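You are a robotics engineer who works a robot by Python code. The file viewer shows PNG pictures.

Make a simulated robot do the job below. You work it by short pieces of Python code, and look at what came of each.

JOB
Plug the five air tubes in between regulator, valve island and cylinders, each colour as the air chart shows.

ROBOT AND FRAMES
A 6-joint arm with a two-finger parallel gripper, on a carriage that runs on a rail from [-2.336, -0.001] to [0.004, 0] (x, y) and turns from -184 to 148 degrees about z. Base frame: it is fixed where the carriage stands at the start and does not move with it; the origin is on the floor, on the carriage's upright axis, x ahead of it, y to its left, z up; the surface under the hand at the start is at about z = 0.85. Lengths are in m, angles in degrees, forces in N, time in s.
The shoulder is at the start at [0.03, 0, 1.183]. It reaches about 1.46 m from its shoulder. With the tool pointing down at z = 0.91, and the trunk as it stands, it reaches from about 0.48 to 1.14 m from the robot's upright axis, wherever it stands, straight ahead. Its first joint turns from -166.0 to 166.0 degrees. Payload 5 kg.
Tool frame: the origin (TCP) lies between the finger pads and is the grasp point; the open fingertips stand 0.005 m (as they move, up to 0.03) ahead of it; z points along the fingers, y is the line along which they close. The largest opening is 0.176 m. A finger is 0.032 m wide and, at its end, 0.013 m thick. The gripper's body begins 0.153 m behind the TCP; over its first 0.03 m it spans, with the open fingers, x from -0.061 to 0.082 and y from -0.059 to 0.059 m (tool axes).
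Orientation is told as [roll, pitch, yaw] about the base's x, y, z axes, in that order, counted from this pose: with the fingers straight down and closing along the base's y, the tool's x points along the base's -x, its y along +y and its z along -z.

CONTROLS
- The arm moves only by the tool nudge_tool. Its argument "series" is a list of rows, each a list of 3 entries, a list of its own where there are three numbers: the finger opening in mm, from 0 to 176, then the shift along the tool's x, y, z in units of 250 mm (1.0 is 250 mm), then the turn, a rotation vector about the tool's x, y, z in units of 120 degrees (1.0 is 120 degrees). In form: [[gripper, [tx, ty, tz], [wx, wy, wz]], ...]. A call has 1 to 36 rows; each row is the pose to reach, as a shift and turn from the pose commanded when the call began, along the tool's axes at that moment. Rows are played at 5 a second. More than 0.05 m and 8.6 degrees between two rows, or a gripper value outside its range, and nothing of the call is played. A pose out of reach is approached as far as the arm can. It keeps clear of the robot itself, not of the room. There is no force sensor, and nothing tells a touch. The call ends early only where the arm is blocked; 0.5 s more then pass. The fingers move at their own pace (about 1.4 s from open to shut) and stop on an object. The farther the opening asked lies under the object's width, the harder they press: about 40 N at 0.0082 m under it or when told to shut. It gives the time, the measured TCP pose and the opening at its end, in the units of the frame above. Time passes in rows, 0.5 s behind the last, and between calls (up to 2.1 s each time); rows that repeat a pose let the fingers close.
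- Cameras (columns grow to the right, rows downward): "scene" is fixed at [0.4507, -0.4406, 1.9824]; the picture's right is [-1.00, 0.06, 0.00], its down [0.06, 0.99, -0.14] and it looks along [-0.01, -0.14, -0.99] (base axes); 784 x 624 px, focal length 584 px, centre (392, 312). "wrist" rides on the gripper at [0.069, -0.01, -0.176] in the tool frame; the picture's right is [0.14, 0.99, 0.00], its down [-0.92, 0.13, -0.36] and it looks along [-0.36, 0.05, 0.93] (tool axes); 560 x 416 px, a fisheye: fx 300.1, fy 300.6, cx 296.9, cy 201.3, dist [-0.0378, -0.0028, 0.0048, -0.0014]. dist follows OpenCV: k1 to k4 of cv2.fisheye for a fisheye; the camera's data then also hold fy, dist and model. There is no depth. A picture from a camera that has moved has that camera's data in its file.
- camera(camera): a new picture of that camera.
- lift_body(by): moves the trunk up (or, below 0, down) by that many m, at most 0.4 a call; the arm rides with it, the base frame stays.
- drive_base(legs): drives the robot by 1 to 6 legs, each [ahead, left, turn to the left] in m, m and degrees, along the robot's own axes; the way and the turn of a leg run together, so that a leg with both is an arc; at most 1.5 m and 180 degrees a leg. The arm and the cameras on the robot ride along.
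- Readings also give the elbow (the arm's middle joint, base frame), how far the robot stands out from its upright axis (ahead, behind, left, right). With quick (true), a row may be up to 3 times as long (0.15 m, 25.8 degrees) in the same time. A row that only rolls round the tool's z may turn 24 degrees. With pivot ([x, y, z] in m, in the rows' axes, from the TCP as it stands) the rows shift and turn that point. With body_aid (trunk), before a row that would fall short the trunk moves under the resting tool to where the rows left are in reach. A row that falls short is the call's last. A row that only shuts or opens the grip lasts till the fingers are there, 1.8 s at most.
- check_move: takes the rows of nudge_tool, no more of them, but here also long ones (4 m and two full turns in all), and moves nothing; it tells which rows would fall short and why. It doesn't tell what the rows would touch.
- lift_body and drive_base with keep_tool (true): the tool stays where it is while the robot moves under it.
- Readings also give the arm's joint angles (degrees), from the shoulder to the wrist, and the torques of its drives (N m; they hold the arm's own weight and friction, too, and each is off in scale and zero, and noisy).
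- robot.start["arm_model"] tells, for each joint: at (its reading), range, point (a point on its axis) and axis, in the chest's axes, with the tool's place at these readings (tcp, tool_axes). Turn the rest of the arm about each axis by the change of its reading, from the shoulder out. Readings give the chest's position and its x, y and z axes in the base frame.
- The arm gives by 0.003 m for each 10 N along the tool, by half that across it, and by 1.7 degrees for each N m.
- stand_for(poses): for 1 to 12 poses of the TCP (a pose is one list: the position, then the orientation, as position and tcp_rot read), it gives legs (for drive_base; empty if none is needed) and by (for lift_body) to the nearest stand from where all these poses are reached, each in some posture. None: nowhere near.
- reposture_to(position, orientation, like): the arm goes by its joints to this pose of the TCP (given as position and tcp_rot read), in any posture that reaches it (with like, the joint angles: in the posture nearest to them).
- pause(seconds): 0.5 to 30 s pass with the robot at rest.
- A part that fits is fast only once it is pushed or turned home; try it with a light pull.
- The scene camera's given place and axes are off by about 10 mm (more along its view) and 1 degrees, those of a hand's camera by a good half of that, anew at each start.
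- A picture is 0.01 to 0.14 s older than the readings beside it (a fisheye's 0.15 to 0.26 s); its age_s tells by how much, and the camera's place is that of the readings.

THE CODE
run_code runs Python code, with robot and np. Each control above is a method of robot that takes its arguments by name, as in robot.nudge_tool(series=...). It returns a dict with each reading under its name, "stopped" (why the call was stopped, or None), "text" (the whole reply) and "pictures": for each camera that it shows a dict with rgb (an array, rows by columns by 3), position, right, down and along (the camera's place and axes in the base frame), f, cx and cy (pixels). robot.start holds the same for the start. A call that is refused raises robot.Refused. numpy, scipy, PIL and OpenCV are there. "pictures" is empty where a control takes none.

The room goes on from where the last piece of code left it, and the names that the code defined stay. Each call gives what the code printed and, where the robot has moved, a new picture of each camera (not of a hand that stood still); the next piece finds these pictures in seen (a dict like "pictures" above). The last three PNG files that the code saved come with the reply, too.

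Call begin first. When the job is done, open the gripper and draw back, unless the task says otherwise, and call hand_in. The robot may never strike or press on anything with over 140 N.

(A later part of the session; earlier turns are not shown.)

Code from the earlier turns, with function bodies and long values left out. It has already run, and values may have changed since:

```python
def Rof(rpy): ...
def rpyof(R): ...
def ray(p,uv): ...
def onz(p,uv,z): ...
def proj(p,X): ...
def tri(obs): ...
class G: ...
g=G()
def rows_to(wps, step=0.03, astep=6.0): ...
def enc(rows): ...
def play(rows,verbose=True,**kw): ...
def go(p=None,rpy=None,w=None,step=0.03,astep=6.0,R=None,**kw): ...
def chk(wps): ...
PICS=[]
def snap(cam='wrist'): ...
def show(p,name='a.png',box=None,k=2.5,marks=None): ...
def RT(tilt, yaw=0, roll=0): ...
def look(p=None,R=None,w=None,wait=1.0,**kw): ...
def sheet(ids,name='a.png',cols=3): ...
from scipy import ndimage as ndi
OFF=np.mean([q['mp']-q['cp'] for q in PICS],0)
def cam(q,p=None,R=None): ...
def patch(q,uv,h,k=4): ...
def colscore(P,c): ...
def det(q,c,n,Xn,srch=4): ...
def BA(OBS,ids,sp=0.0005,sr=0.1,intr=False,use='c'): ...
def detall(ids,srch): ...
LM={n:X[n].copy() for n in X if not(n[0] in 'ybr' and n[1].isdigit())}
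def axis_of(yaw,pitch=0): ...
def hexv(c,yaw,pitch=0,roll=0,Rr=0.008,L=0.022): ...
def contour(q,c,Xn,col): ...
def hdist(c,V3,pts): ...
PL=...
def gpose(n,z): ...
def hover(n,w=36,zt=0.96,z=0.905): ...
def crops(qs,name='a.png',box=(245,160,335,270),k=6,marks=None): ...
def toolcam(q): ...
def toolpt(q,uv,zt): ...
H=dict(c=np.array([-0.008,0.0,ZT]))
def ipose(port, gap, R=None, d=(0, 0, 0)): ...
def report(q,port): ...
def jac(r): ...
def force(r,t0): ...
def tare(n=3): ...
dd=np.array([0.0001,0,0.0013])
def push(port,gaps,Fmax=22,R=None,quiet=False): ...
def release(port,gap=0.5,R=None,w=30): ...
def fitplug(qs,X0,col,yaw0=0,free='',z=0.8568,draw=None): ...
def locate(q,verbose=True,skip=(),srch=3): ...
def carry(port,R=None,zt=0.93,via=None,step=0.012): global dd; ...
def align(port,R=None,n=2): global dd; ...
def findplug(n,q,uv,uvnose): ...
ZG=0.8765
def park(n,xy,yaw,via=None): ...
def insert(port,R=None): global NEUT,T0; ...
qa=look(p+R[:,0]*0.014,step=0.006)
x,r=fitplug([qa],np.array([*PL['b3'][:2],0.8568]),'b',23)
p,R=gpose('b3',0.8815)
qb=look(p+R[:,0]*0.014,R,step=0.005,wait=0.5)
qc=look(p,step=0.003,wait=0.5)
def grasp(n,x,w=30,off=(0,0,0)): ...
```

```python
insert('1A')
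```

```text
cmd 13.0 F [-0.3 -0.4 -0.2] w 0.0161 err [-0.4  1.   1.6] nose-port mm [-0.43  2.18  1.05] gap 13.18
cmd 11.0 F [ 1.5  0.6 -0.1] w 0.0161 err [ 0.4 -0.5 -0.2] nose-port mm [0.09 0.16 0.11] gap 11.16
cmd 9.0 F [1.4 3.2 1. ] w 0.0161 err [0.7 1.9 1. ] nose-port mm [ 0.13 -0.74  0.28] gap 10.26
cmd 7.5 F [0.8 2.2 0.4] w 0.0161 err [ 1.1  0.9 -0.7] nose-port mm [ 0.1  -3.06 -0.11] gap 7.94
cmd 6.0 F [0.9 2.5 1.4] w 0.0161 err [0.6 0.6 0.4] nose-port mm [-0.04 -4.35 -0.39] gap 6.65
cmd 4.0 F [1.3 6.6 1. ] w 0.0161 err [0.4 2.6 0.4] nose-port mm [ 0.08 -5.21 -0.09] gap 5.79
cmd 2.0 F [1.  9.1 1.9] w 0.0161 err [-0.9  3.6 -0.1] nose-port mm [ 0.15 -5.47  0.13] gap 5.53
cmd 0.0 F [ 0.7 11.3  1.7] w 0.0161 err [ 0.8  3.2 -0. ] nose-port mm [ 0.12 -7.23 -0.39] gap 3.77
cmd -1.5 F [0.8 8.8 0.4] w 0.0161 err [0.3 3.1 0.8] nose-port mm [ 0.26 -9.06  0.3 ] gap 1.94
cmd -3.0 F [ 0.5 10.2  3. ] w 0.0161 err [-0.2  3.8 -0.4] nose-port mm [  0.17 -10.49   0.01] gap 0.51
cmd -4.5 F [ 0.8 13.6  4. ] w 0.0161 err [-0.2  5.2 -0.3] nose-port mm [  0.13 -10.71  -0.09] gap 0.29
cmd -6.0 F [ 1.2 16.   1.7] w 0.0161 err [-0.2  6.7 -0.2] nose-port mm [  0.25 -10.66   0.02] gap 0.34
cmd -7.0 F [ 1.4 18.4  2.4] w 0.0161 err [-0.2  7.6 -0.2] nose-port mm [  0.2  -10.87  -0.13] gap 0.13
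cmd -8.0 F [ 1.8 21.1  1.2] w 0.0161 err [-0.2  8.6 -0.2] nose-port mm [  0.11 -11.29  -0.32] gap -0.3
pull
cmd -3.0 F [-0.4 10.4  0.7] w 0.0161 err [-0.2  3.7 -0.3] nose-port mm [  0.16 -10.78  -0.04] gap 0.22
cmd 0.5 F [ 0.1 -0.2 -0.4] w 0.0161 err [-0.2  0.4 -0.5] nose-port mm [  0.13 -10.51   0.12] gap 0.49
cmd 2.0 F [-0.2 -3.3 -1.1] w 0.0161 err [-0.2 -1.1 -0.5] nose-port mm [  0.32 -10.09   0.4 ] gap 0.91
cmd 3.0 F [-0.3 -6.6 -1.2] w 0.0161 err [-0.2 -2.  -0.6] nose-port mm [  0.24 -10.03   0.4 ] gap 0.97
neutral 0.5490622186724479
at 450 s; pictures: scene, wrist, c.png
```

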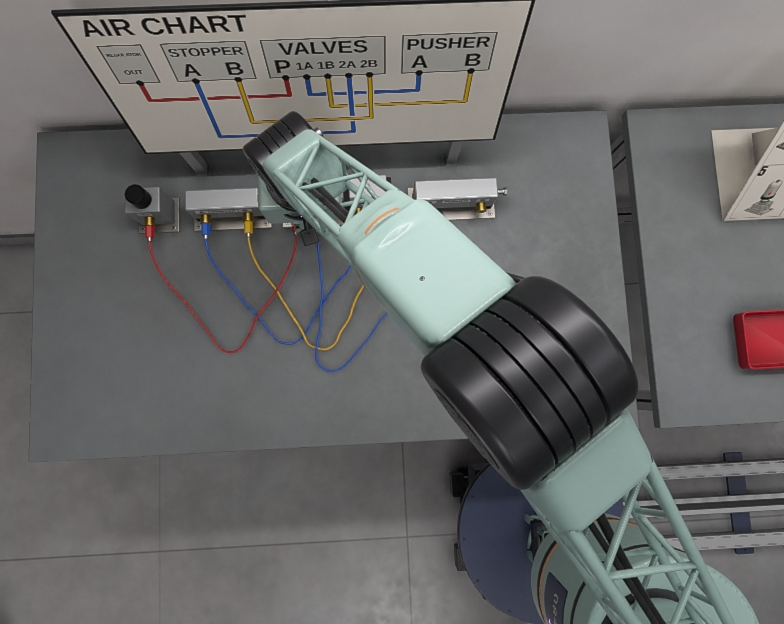

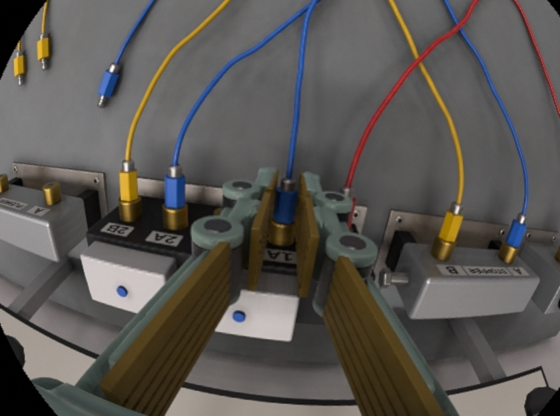

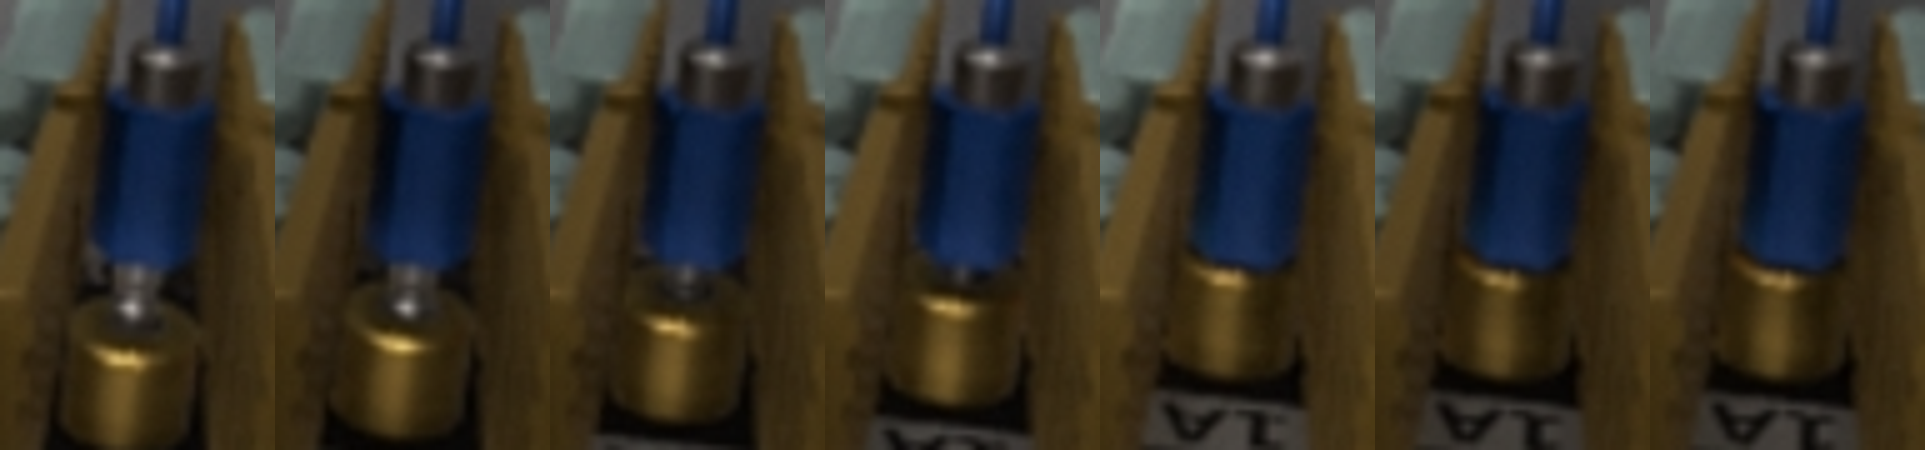

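```python
ql=PICS[-1]
LM.pop('1A')
qr=release('1A',gap=NEUT-0.3,w=28);show(qr,'c.png',box=(200,140,380,300),k=4)
findplug('b4',ql,(108,85),(101,104))
q,x=hover('b4',zt=0.99,w=32,z=0.91)
```

```text
225 cmd [ 0.553  -0.7464  0.9496] err [ 0.8 -0.8  1.4] [ 0.1  0.3 -0.3] w 0.0283 J [54.9, 50.5, 0.0, 80.9, -0.2, 48.7, 35.3] ch 1.1828
b4 [ 0.3834 -0.6797  0.8568] -22.800941553117653 -> (0.382782462268215, -0.6774445411207963, -21.343577830346934) 0.1969159003134694
226 cmd [ 0.3853 -0.6709  0.91  ] err [ 0.7 -1.5  1.1] [ 0.04  0.09 -0.16] w 0.0326 J [62.0, 43.5, 0.0, 105.5, -0.1, 31.2, 49.5] ch 1.1828
b4 was (0.382782462268215, -0.6774445411207963, -21.343577830346934) fit [ 381.9589 -677.6203  856.7999  -22.1936] 0.32114209891467826
at 459 s; pictures: scene, wrist, c.png, b.png, a.png
```

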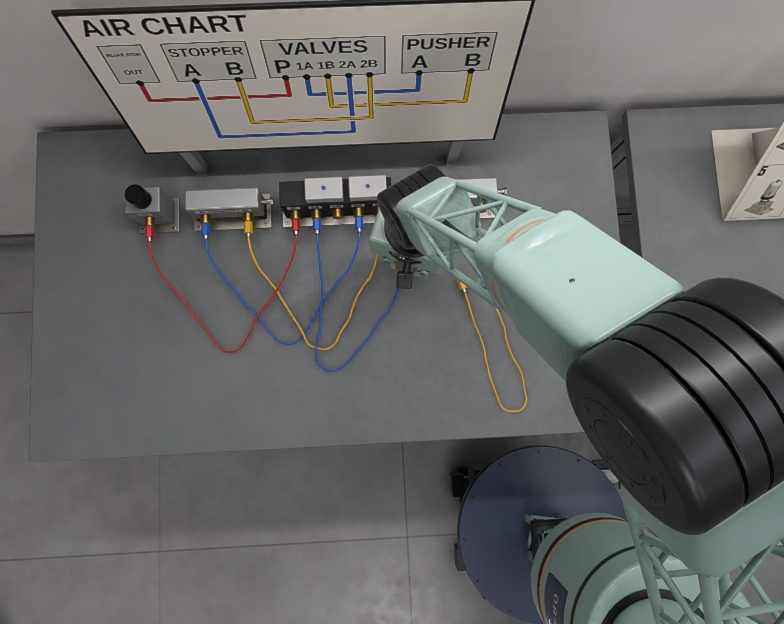

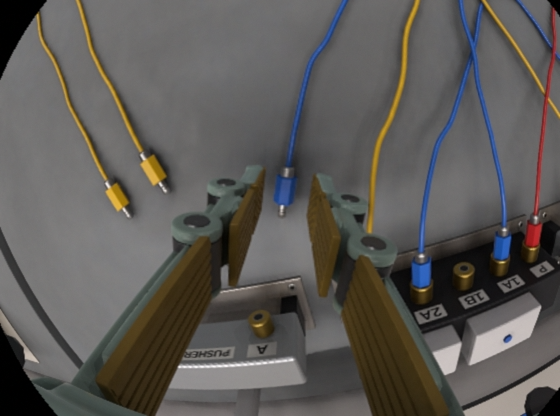

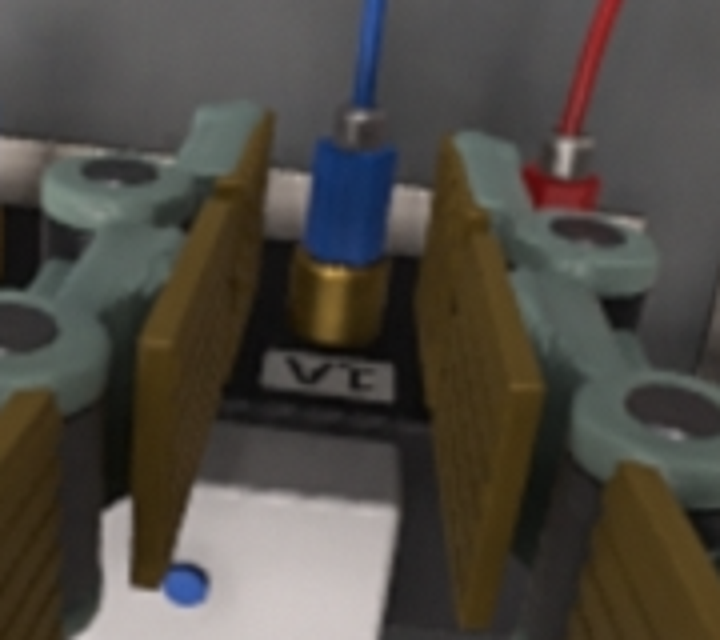

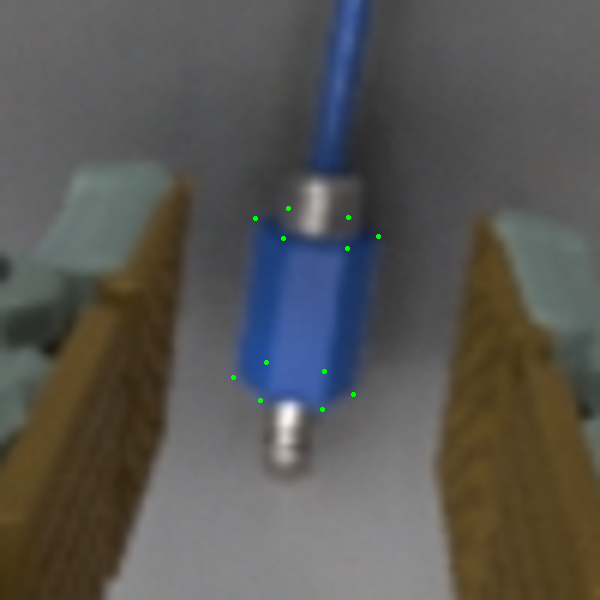

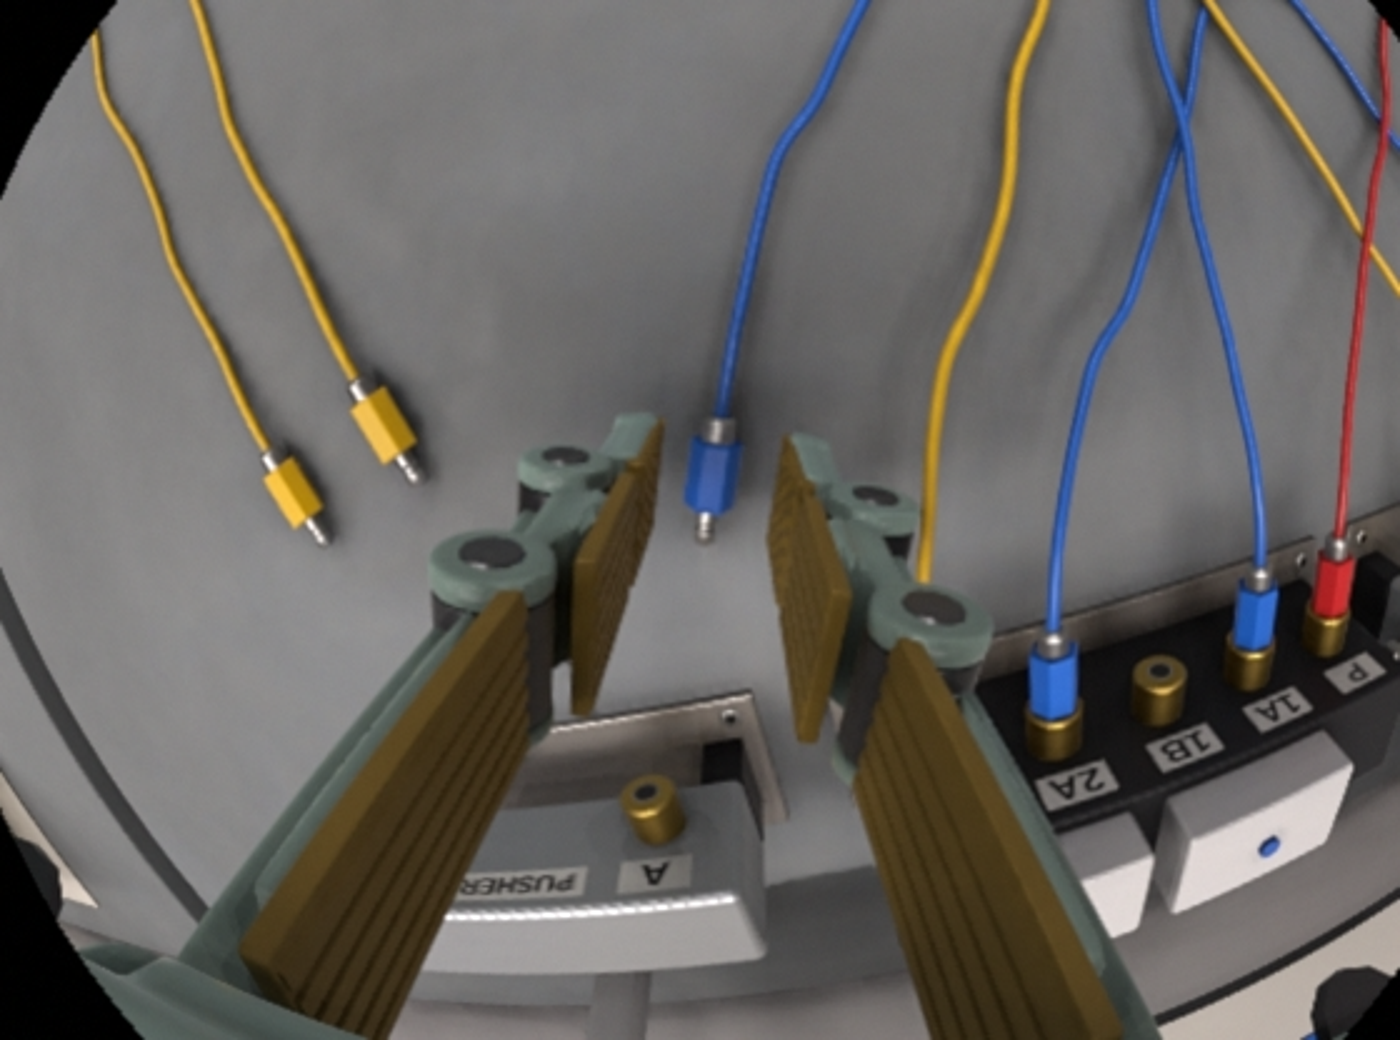

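```python
grasp('b4',x,w=30)
q=carry('pA',zt=0.92,step=0.008)
```

```text
227 cmd [ 0.3846 -0.6711  0.8765] err [-0.5 -0.3  2.5] [-0.04 -0.09  0.19] w 0.0298 J [62.1, 45.7, 0.0, 105.8, 0.0, 28.5, 49.8] ch 1.1828
F [ 1.2 -0.4  1.4]
228 cmd [ 0.3846 -0.6711  0.8765] err [-0.  -1.1  1.6] [ 0.    0.   -0.31] w 0.0159 J [62.1, 45.8, 0.0, 105.9, 0.0, 28.4, 50.3] ch 1.1828
locate {'dot1': 0.2, '1B': 0.1, 'pA': 0.1, 'scv2': 0.4}
 true-cmd mm [-0.41 -1.01 -0.01] deg [-0.01  0.08 -0.16]
F [-0.2 -0.2  0.1]
229 cmd [ 0.3846 -0.6711  0.8965] err [0.8 0.8 1.6] [ 0.    0.   -0.31] w 0.0159 J [62.1, 44.3, 0.0, 105.8, 0.0, 29.9, 50.3] ch 1.1828
H [-0.0068  0.      0.0198] meas z 0.8768900000000001
230 cmd [ 0.3384 -0.7271  0.9198] err [1.3 0.6 1.3] [-0.3 -0.   0.1] w 0.0159 J [66.9, 44.3, 0.0, 101.3, -0.2, 34.2, 23.0] ch 1.1828
locate {'dot1': 0.3, 'pB': 0.3, 'pA': 0.2}
 true-cmd mm [ 0.1  -0.47 -0.03] deg [-0.15  0.1   0.08]
nose-port mm [0.18 8.48 0.54] gap 19.47
231 cmd [ 0.3382 -0.7271  0.9193] err [1.5 0.6 1.8] [-0.3 -0.   0.1] w 0.0159 J [66.9, 44.3, 0.0, 101.3, -0.2, 34.2, 23.0] ch 1.1828
locate {'dot1': 0.2, 'pB': 0.3, 'pA': 0.2}
 true-cmd mm [ 0.29 -0.55  0.3 ] deg [-0.15  0.08  0.07]
nose-port mm [0.23 8.4  0.44] gap 19.4
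232 cmd [ 0.3381 -0.7271  0.919 ] err [1.6 0.6 2.1] [-0.3 -0.   0.1] w 0.0159 J [66.9, 44.3, 0.0, 101.3, -0.2, 34.2, 23.0] ch 1.1828
locate {'dot1': 0.2, 'pB': 0.3, 'pA': 0.2}
 true-cmd mm [ 0.5  -0.53  0.56] deg [-0.15  0.07  0.08]
nose-port mm [0.26 8.42 0.35] gap 19.42
at 473 s; pictures: scene, wrist, a.png, c.png
```

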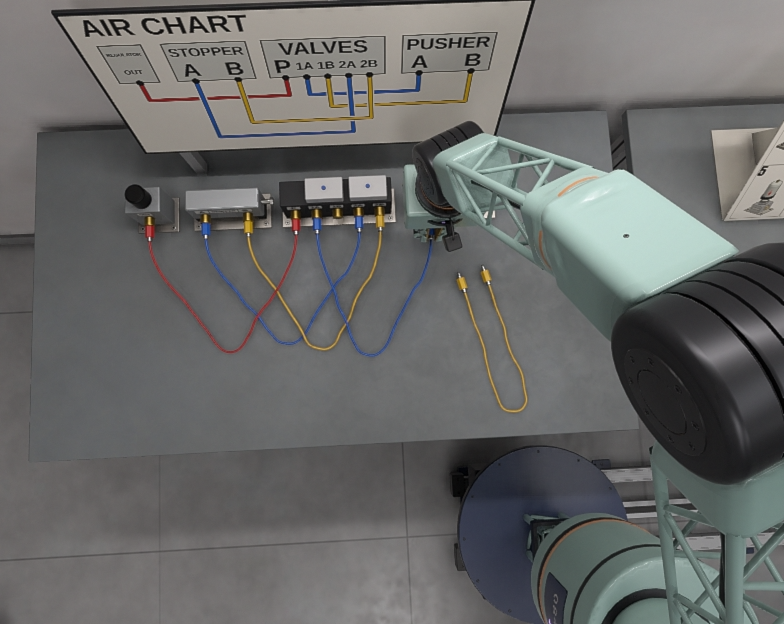

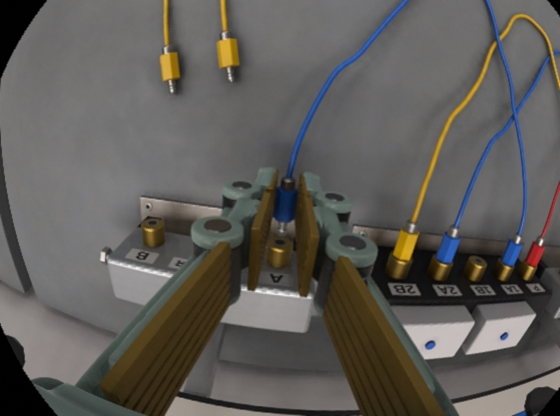

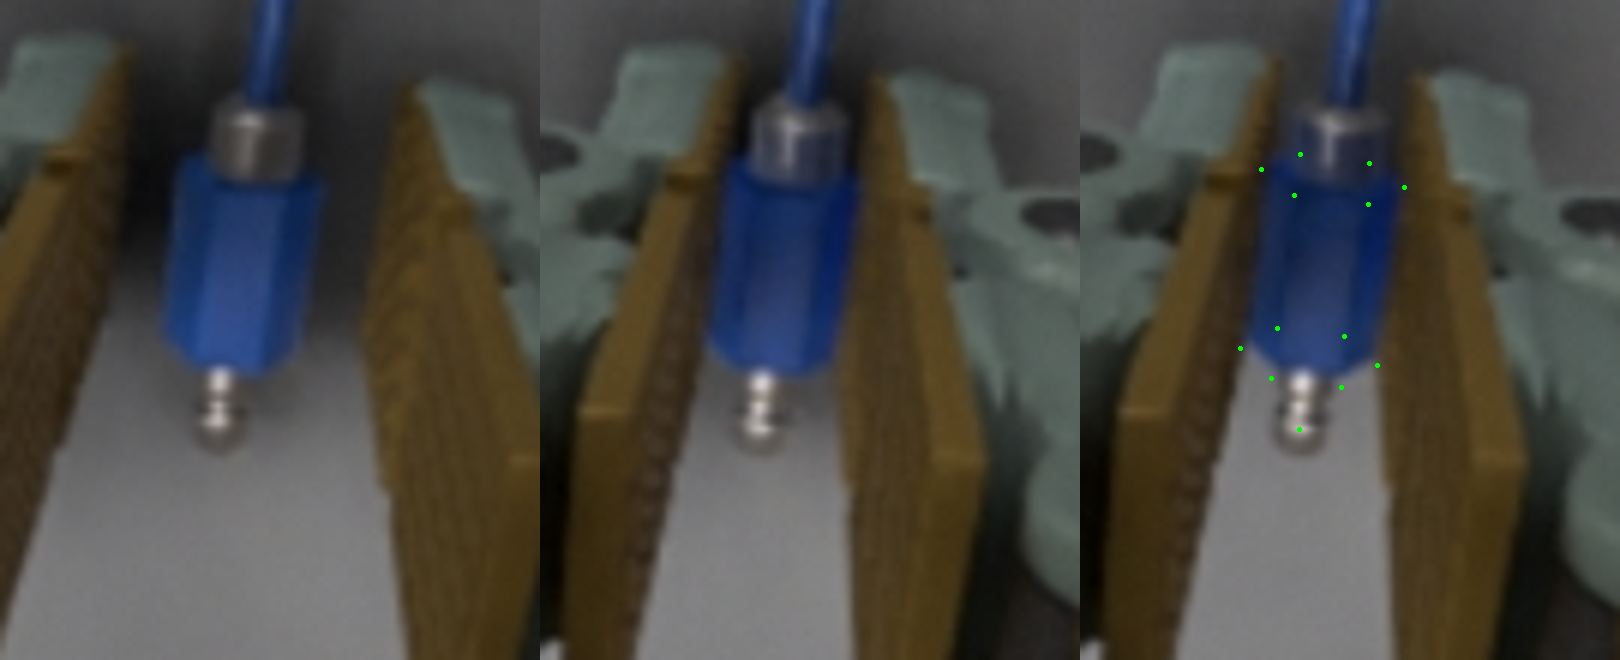

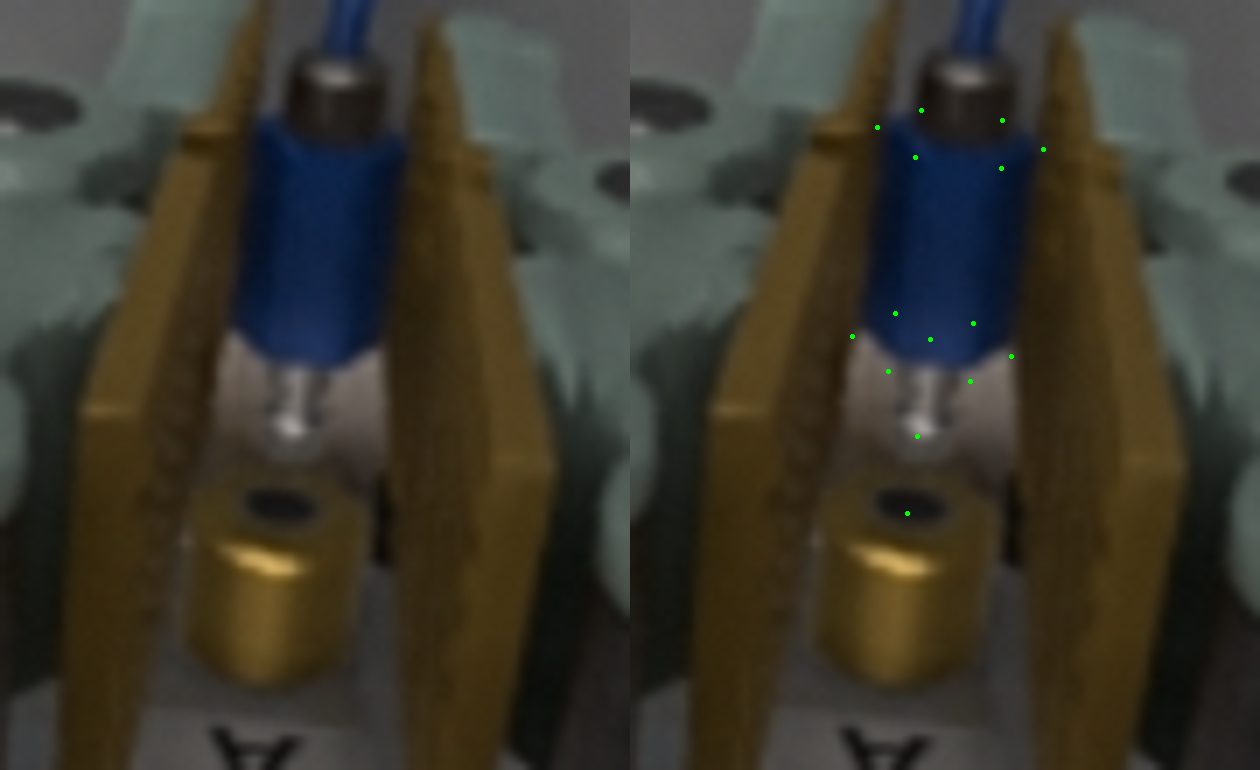

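```python
dd[2]+=0.0007
insert('pA')
```

```text
cmd 13.0 F [-0.2 -0.2 -0.3] w 0.0159 err [ 0.1  0.2 -0.2] nose-port mm [-0.41  1.84  0.11] gap 12.84
cmd 11.0 F [0.9 0.8 1.6] w 0.0159 err [-0.9  1.2 -0. ] nose-port mm [-0.24  0.01  0.34] gap 11.01
cmd 9.0 F [2.5 3.1 0.7] w 0.0159 err [1.  0.8 1.2] nose-port mm [-0.08 -1.21  0.35] gap 9.79
cmd 7.5 F [1.3 4.1 2.7] w 0.0159 err [-0.3  1.1  1.2] nose-port mm [-0.31 -1.94  0.51] gap 9.06
cmd 6.0 F [1.2 4.  2.1] w 0.0159 err [-0.2  0.7 -0.3] nose-port mm [-0.28 -4.63  0.37] gap 6.37
cmd 4.0 F [1.  7.7 1. ] w 0.0159 err [0.9 0.4 0.5] nose-port mm [-0.   -5.66  0.08] gap 5.34
cmd 2.0 F [0.8 9.9 2.8] w 0.0159 err [0.2 3.6 0.8] nose-port mm [-0.56 -5.54  0.66] gap 5.46
cmd 0.0 F [ 1.6 11.9  0.6] w 0.0159 err [1.3 3.3 0.1] nose-port mm [ 0.22 -7.24 -0.18] gap 3.75
cmd -1.5 F [1.3 9.3 2.2] w 0.0159 err [0.2 3.4 0.8] nose-port mm [-0.13 -8.88  0.35] gap 2.12
cmd -3.0 F [ 1.2  9.3 -0.8] w 0.0159 err [ 0.7  3.3 -0.2] nose-port mm [  0.18 -10.82   0.04] gap 0.18
cmd -4.5 F [ 0.7 13.8 -0.3] w 0.0159 err [1.6 4.6 0.6] nose-port mm [  0.07 -11.19   0.27] gap -0.19
cmd -6.0 F [ 0.6 18.5  1.8] w 0.0159 err [1.6 6.1 0.6] nose-port mm [  0.08 -11.24   0.19] gap -0.25
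cmd -7.0 F [ 1.4 21.4 -0. ] w 0.0159 err [1.6 7.  0.7] nose-port mm [  0.03 -11.18   0.19] gap -0.19
pull
cmd -3.0 F [3.3 9.  0.8] w 0.0159 err [1.5 3.2 0.5] nose-port mm [  0.17 -11.18   0.24] gap -0.18
cmd 0.5 F [2.4 1.5 0.9] w 0.0159 err [ 1.4 -0.2  0.3] nose-port mm [  0.15 -11.21   0.38] gap -0.21
cmd 2.0 F [ 2.4 -1.2  1.2] w 0.0159 err [ 1.4 -1.6  0.3] nose-port mm [  0.1  -11.15   0.44] gap -0.15
cmd 3.0 F [-1.  -6.7 -0.7] w 0.0159 err [ 1.5 -2.5  0.2] nose-port mm [  0.3  -11.13   0.24] gap -0.13
neutral 0.5012582018448359
at 492 s; pictures: scene, wrist, c.png
```

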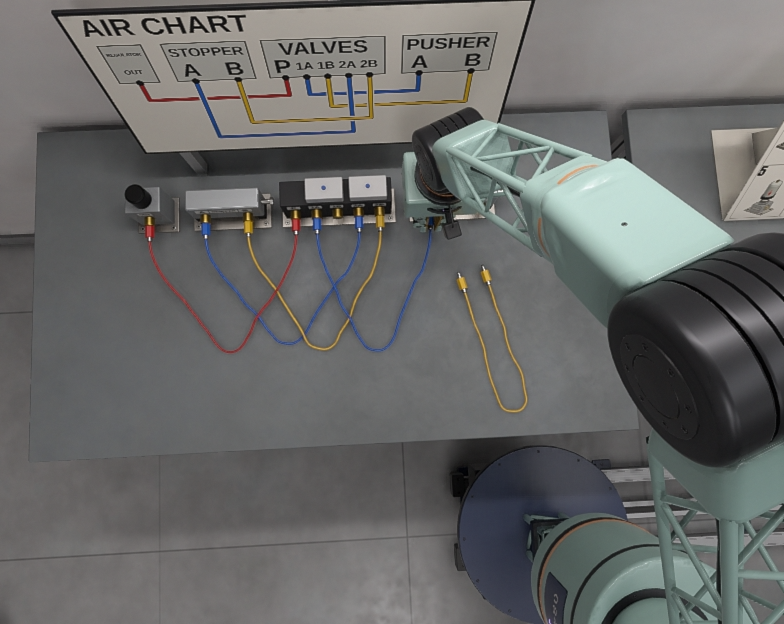

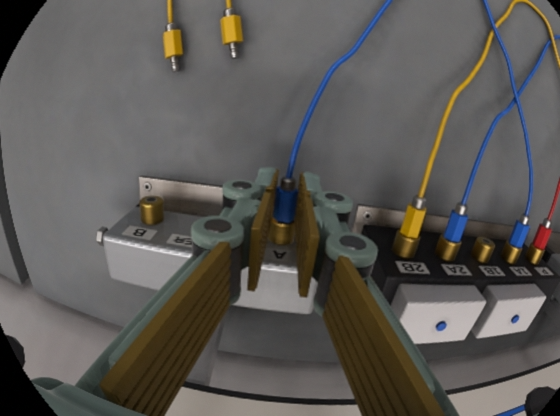

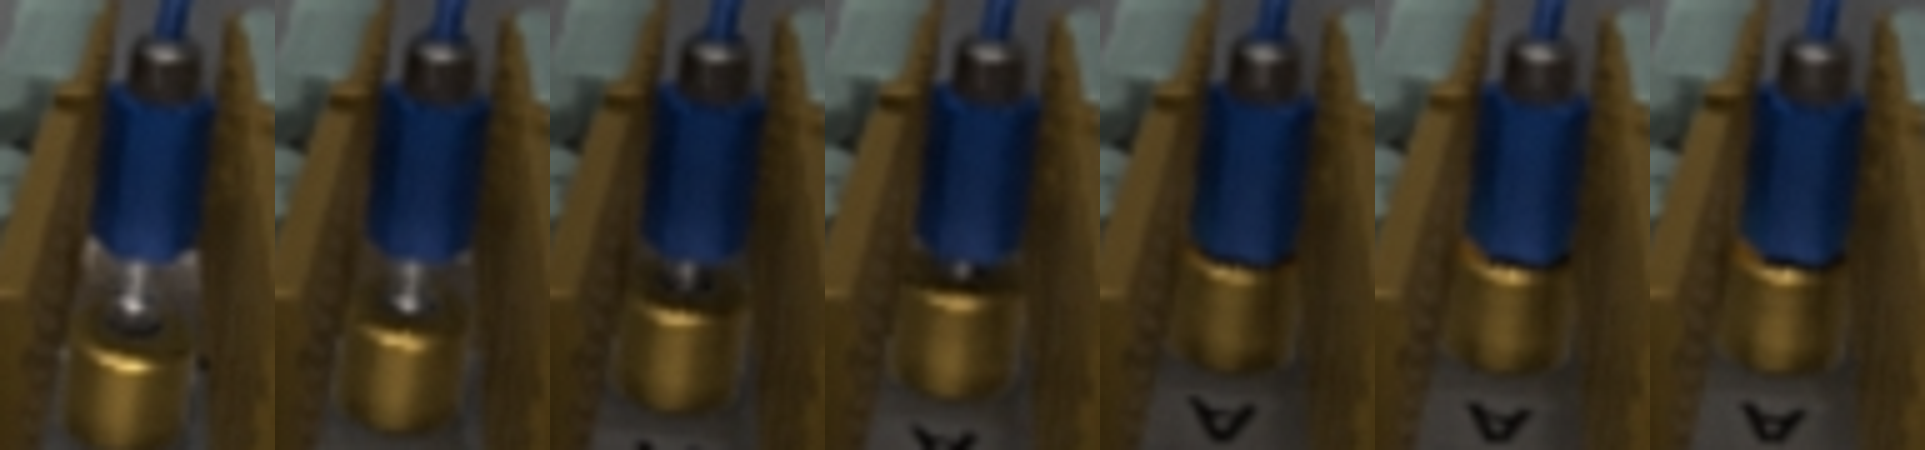

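```python
LM.pop('pA')
qr=release('pA',gap=NEUT-0.3,w=30);show(qr,'c.png',box=(200,140,380,300),k=4)
q,x=hover('y4',zt=0.99,w=32,z=0.905)
```

```text
250 cmd [ 0.3379 -0.7469  0.9494] err [ 1.1 -0.9  1.2] [-0.   0.1  0.1] w 0.0304 J [67.5, 43.5, 0.0, 97.9, -0.1, 38.6, 22.3] ch 1.1829
251 cmd [ 0.2277 -0.6402  0.905 ] err [1.2 0.9 2. ] [-0.07 -0.12  0.  ] w 0.0317 J [72.9, 39.4, 0.0, 118.0, 0.5, 22.6, 2.0] ch 1.1829
y4 was (0.2295, -0.647, 14.7) fit [ 229.739  -646.6301  856.7999   14.3963] 0.2613894541739148
at 501 s; pictures: scene, wrist, c.png, b.png, a.png
```

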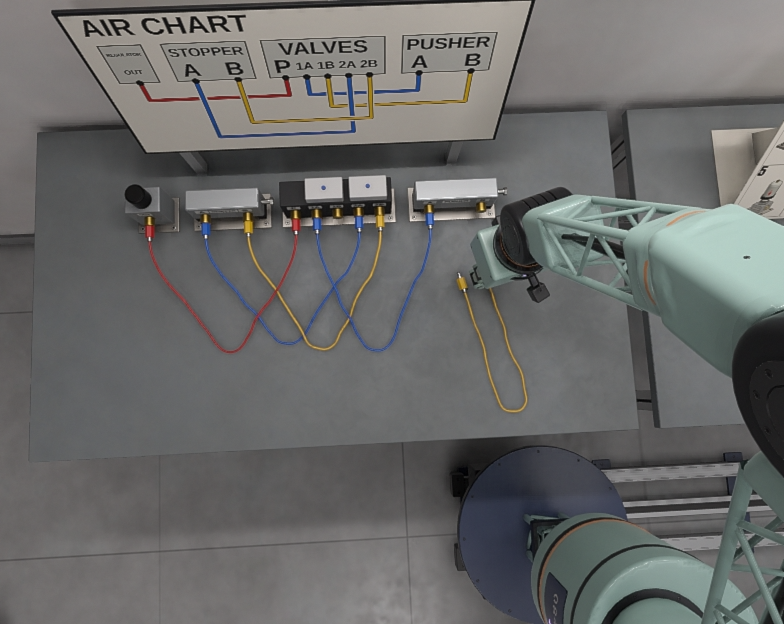

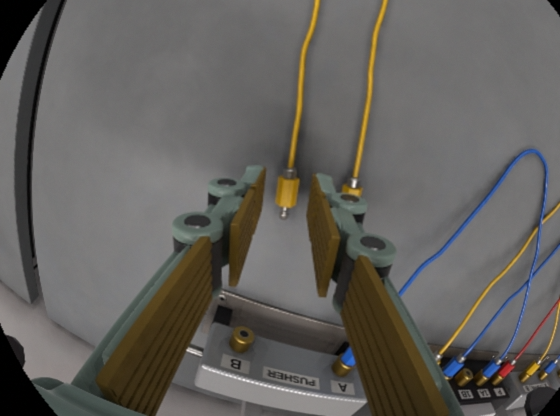

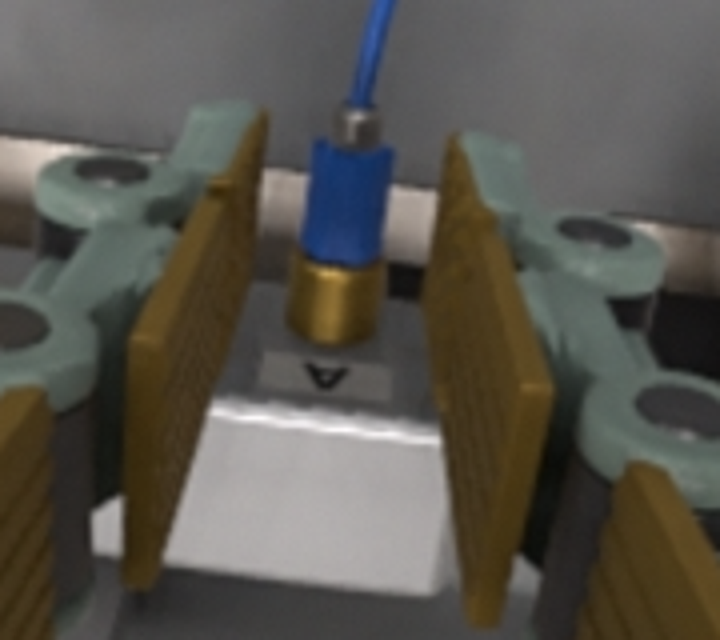

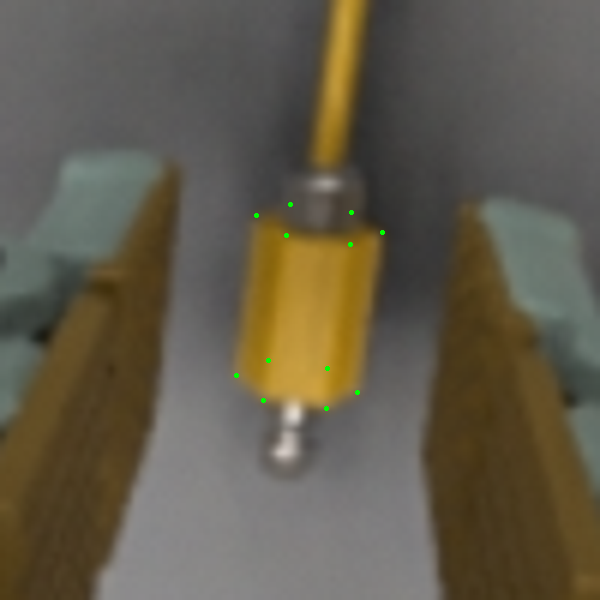

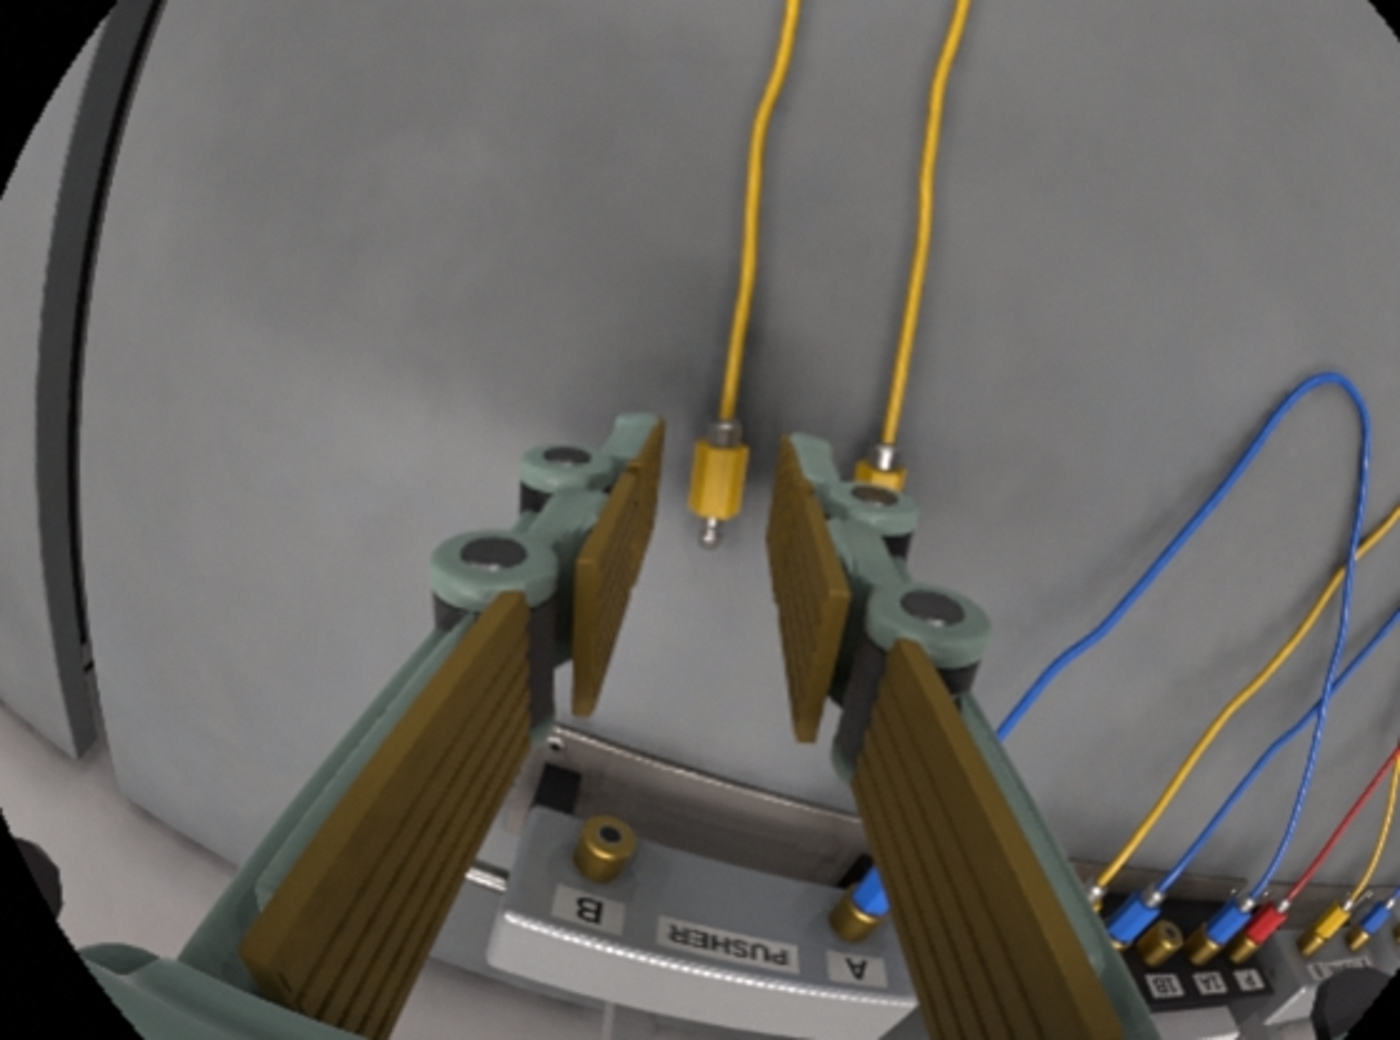

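```python
grasp('y4',x,w=30)
q=carry('pB',zt=0.92,step=0.008)
```

```text
252 cmd [ 0.228  -0.6398  0.8765] err [0.4 0.1 3.7] [ 0.02 -0.1  -0.2 ] w 0.0297 J [72.8, 41.7, 0.0, 118.1, 0.2, 20.2, 2.8] ch 1.1829
F [-0.2 -0.1  2. ]
253 cmd [ 0.228  -0.6398  0.8765] err [1.2 0.6 1.9] [-0.1  -0.02 -0.2 ] w 0.0159 J [72.7, 41.7, 0.0, 118.2, 0.0, 20.1, 3.1] ch 1.1829
locate {'1B': 0.5, 'pB': 0.3}
 true-cmd mm [-0.49 -0.76  0.44] deg [-0.05  0.09 -0.1 ]
F [0.4 0.1 0.7]
254 cmd [ 0.228  -0.6398  0.8965] err [1.6 0.1 0.5] [-0.1  -0.02 -0.2 ] w 0.0159 J [72.7, 40.2, 0.0, 118.0, 0.0, 21.8, 3.0] ch 1.1829
H [-0.0068  0.      0.0201] meas z 0.87719
255 cmd [ 0.2382 -0.7272  0.9203] err [ 0.1 -1.3  2.2] [-0.   0.2  0.1] w 0.0159 J [74.0, 42.5, 0.0, 105.9, -0.2, 31.7, 15.8] ch 1.1829
locate {'dot2': 0.2, 'pB': 0.2, 'scv1': 0.1}
 true-cmd mm [-0.37 -0.94  0.05] deg [0.01 0.17 0.09]
nose-port mm [-0.31  8.06  0.55] gap 19.06
256 cmd [ 0.2385 -0.7272  0.9199] err [-0.2 -1.3  2.6] [-0.   0.2  0.1] w 0.0159 J [74.0, 42.5, 0.0, 105.9, -0.2, 31.7, 15.8] ch 1.1829
locate {'dot2': 0.1, 'pB': 0.2, 'scv1': 0.2}
 true-cmd mm [-0.53 -1.02  0.35] deg [0.01 0.15 0.08]
nose-port mm [-0.22  7.98  0.41] gap 18.98
257 cmd [ 0.2386 -0.7272  0.9195] err [ 0.8 -1.   3.5] [-0.   0.2  0.1] w 0.0159 J [73.9, 42.5, 0.0, 105.8, -0.2, 31.7, 15.9] ch 1.1829
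locate {'dot2': 0.1, 'scv1': 0.0}
 true-cmd mm [-0.06 -0.55  0.75] deg [0.01 0.12 0.05]
nose-port mm [0.42 8.45 0.48] gap 19.45
at 515 s; pictures: scene, wrist, a.png, c.png
```

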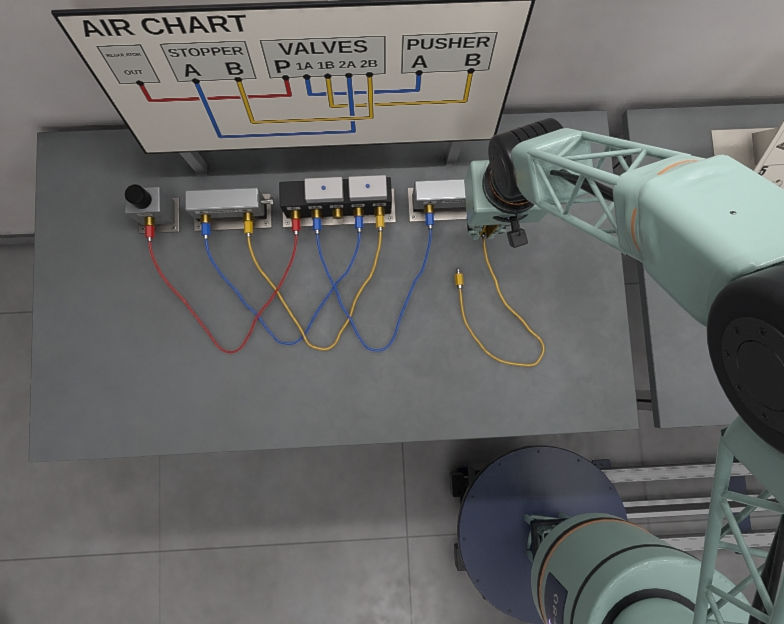

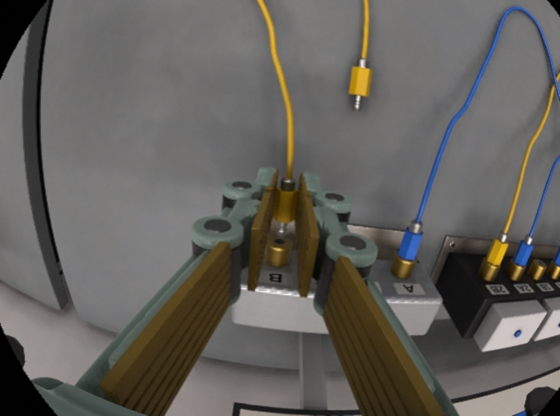

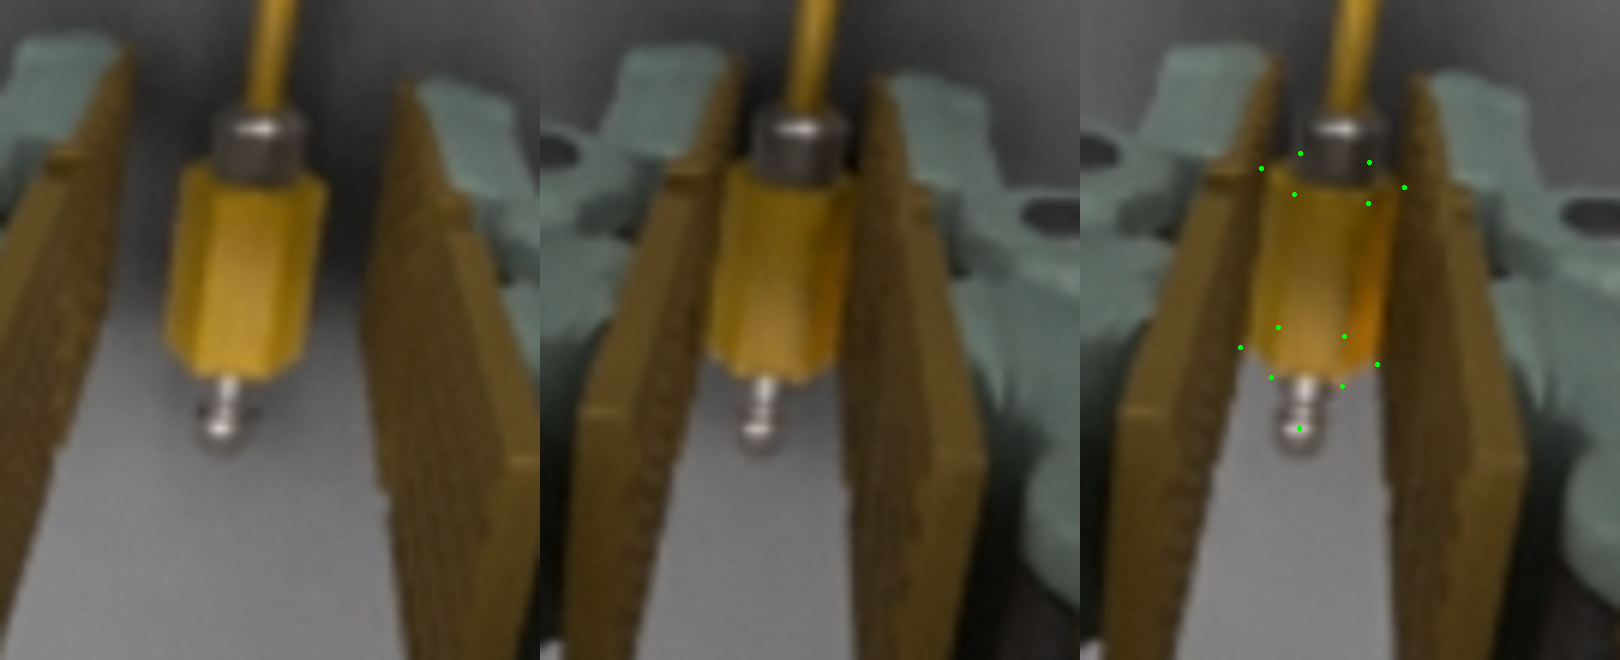

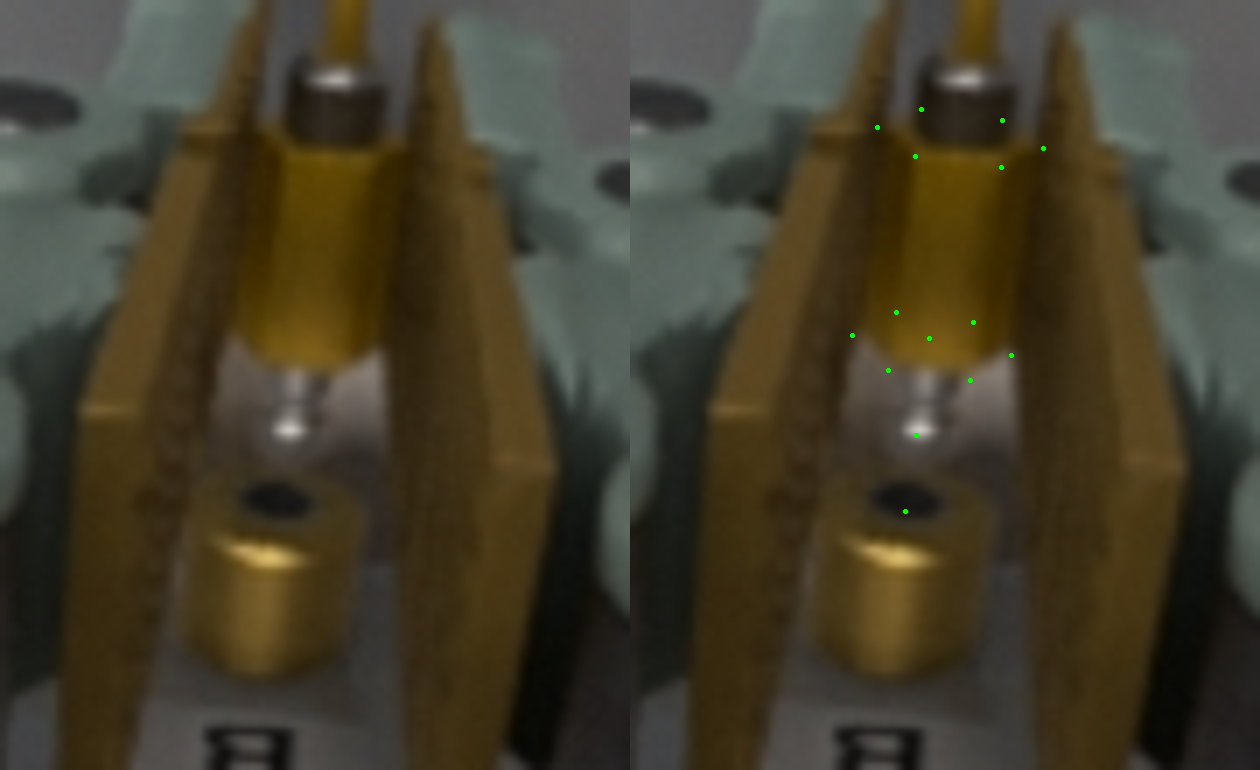

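```python
dd[2]+=0.0005;dd[0]+=0.0002
insert('pB')
```

```text
cmd 13.0 F [-0.5 -0.2 -1.2] w 0.0159 err [0.7 0.9 0.1] nose-port mm [-0.12  1.68 -0.76] gap 12.68
cmd 11.0 F [0.4 1.6 1.3] w 0.0159 err [-0.2  0.1 -0.1] nose-port mm [ 0.11 -0.03 -0.46] gap 10.97
cmd 9.0 F [0.1 3.3 2.4] w 0.0159 err [0.4 0.3 0.1] nose-port mm [ 0.4  -1.21 -0.63] gap 9.79
cmd 7.5 F [0.6 4.7 1.2] w 0.0159 err [0.4 1.4 0.2] nose-port mm [ 0.35 -2.16 -0.55] gap 8.84
cmd 6.0 F [1.2 3.3 3. ] w 0.0159 err [0.8 1.  0.3] nose-port mm [ 0.48 -4.   -0.62] gap 7.0
cmd 4.0 F [0.9 5.  1.4] w 0.0159 err [ 0.5  3.2 -0.3] nose-port mm [ 0.3  -4.29 -0.65] gap 6.71
cmd 2.0 F [-0.9  7.8  2.3] w 0.0159 err [0.2 3.8 0. ] nose-port mm [-0.   -5.46 -0.55] gap 5.54
cmd 0.0 F [ 0.8 10.9  0.7] w 0.0159 err [-1.2  4.9  1.9] nose-port mm [-0.77 -5.83  0.07] gap 5.17
cmd -1.5 F [-0.8  9.6  0.2] w 0.0159 err [ 0.3  4.3 -0.2] nose-port mm [ 0.18 -8.11 -0.76] gap 2.89
cmd -3.0 F [ 0.5  9.4 -0.4] w 0.0159 err [0.3 4.  0.4] nose-port mm [ 0.12 -9.97 -0.5 ] gap 1.03
cmd -4.5 F [-1.3 12.1  2.9] w 0.0159 err [0.5 5.  1.2] nose-port mm [ -0.28 -10.59  -0.26] gap 0.41
cmd -6.0 F [ 0.6 16.1  1.5] w 0.0159 err [0.5 6.4 1.3] nose-port mm [ -0.04 -10.54  -0.35] gap 0.45
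cmd -7.0 F [ 2.  19.   2.8] w 0.0159 err [0.4 7.4 1.3] nose-port mm [ -0.01 -10.5   -0.28] gap 0.5
cmd -8.0 F [ 2.7 21.   2.5] w 0.0159 err [0.4 8.3 1.3] nose-port mm [  0.03 -10.56  -0.34] gap 0.43
pull
cmd -3.0 F [ 0.9 11.4 -0.7] w 0.0159 err [0.5 3.4 1.2] nose-port mm [  0.02 -10.79  -0.51] gap 0.21
cmd 0.5 F [-0.7  0.4 -1.4] w 0.0159 err [0.5 0.1 1. ] nose-port mm [ -0.01 -10.58  -0.47] gap 0.42
cmd 2.0 F [-0.8 -5.6 -0.8] w 0.0159 err [ 0.5 -1.2  0.9] nose-port mm [ -0.02 -10.41  -0.16] gap 0.59
cmd 3.0 F [-0.9 -5.9 -0.8] w 0.0159 err [ 0.5 -2.2  0.9] nose-port mm [ -0.12 -10.42  -0.12] gap 0.58
cmd 4.0 F [-0.8 -8.5 -1.7] w 0.0159 err [ 0.5 -3.1  0.8] nose-port mm [  0.16 -10.52  -0.  ] gap 0.48
neutral 0.8418946584434241
at 535 s; pictures: scene, wrist, c.png
```

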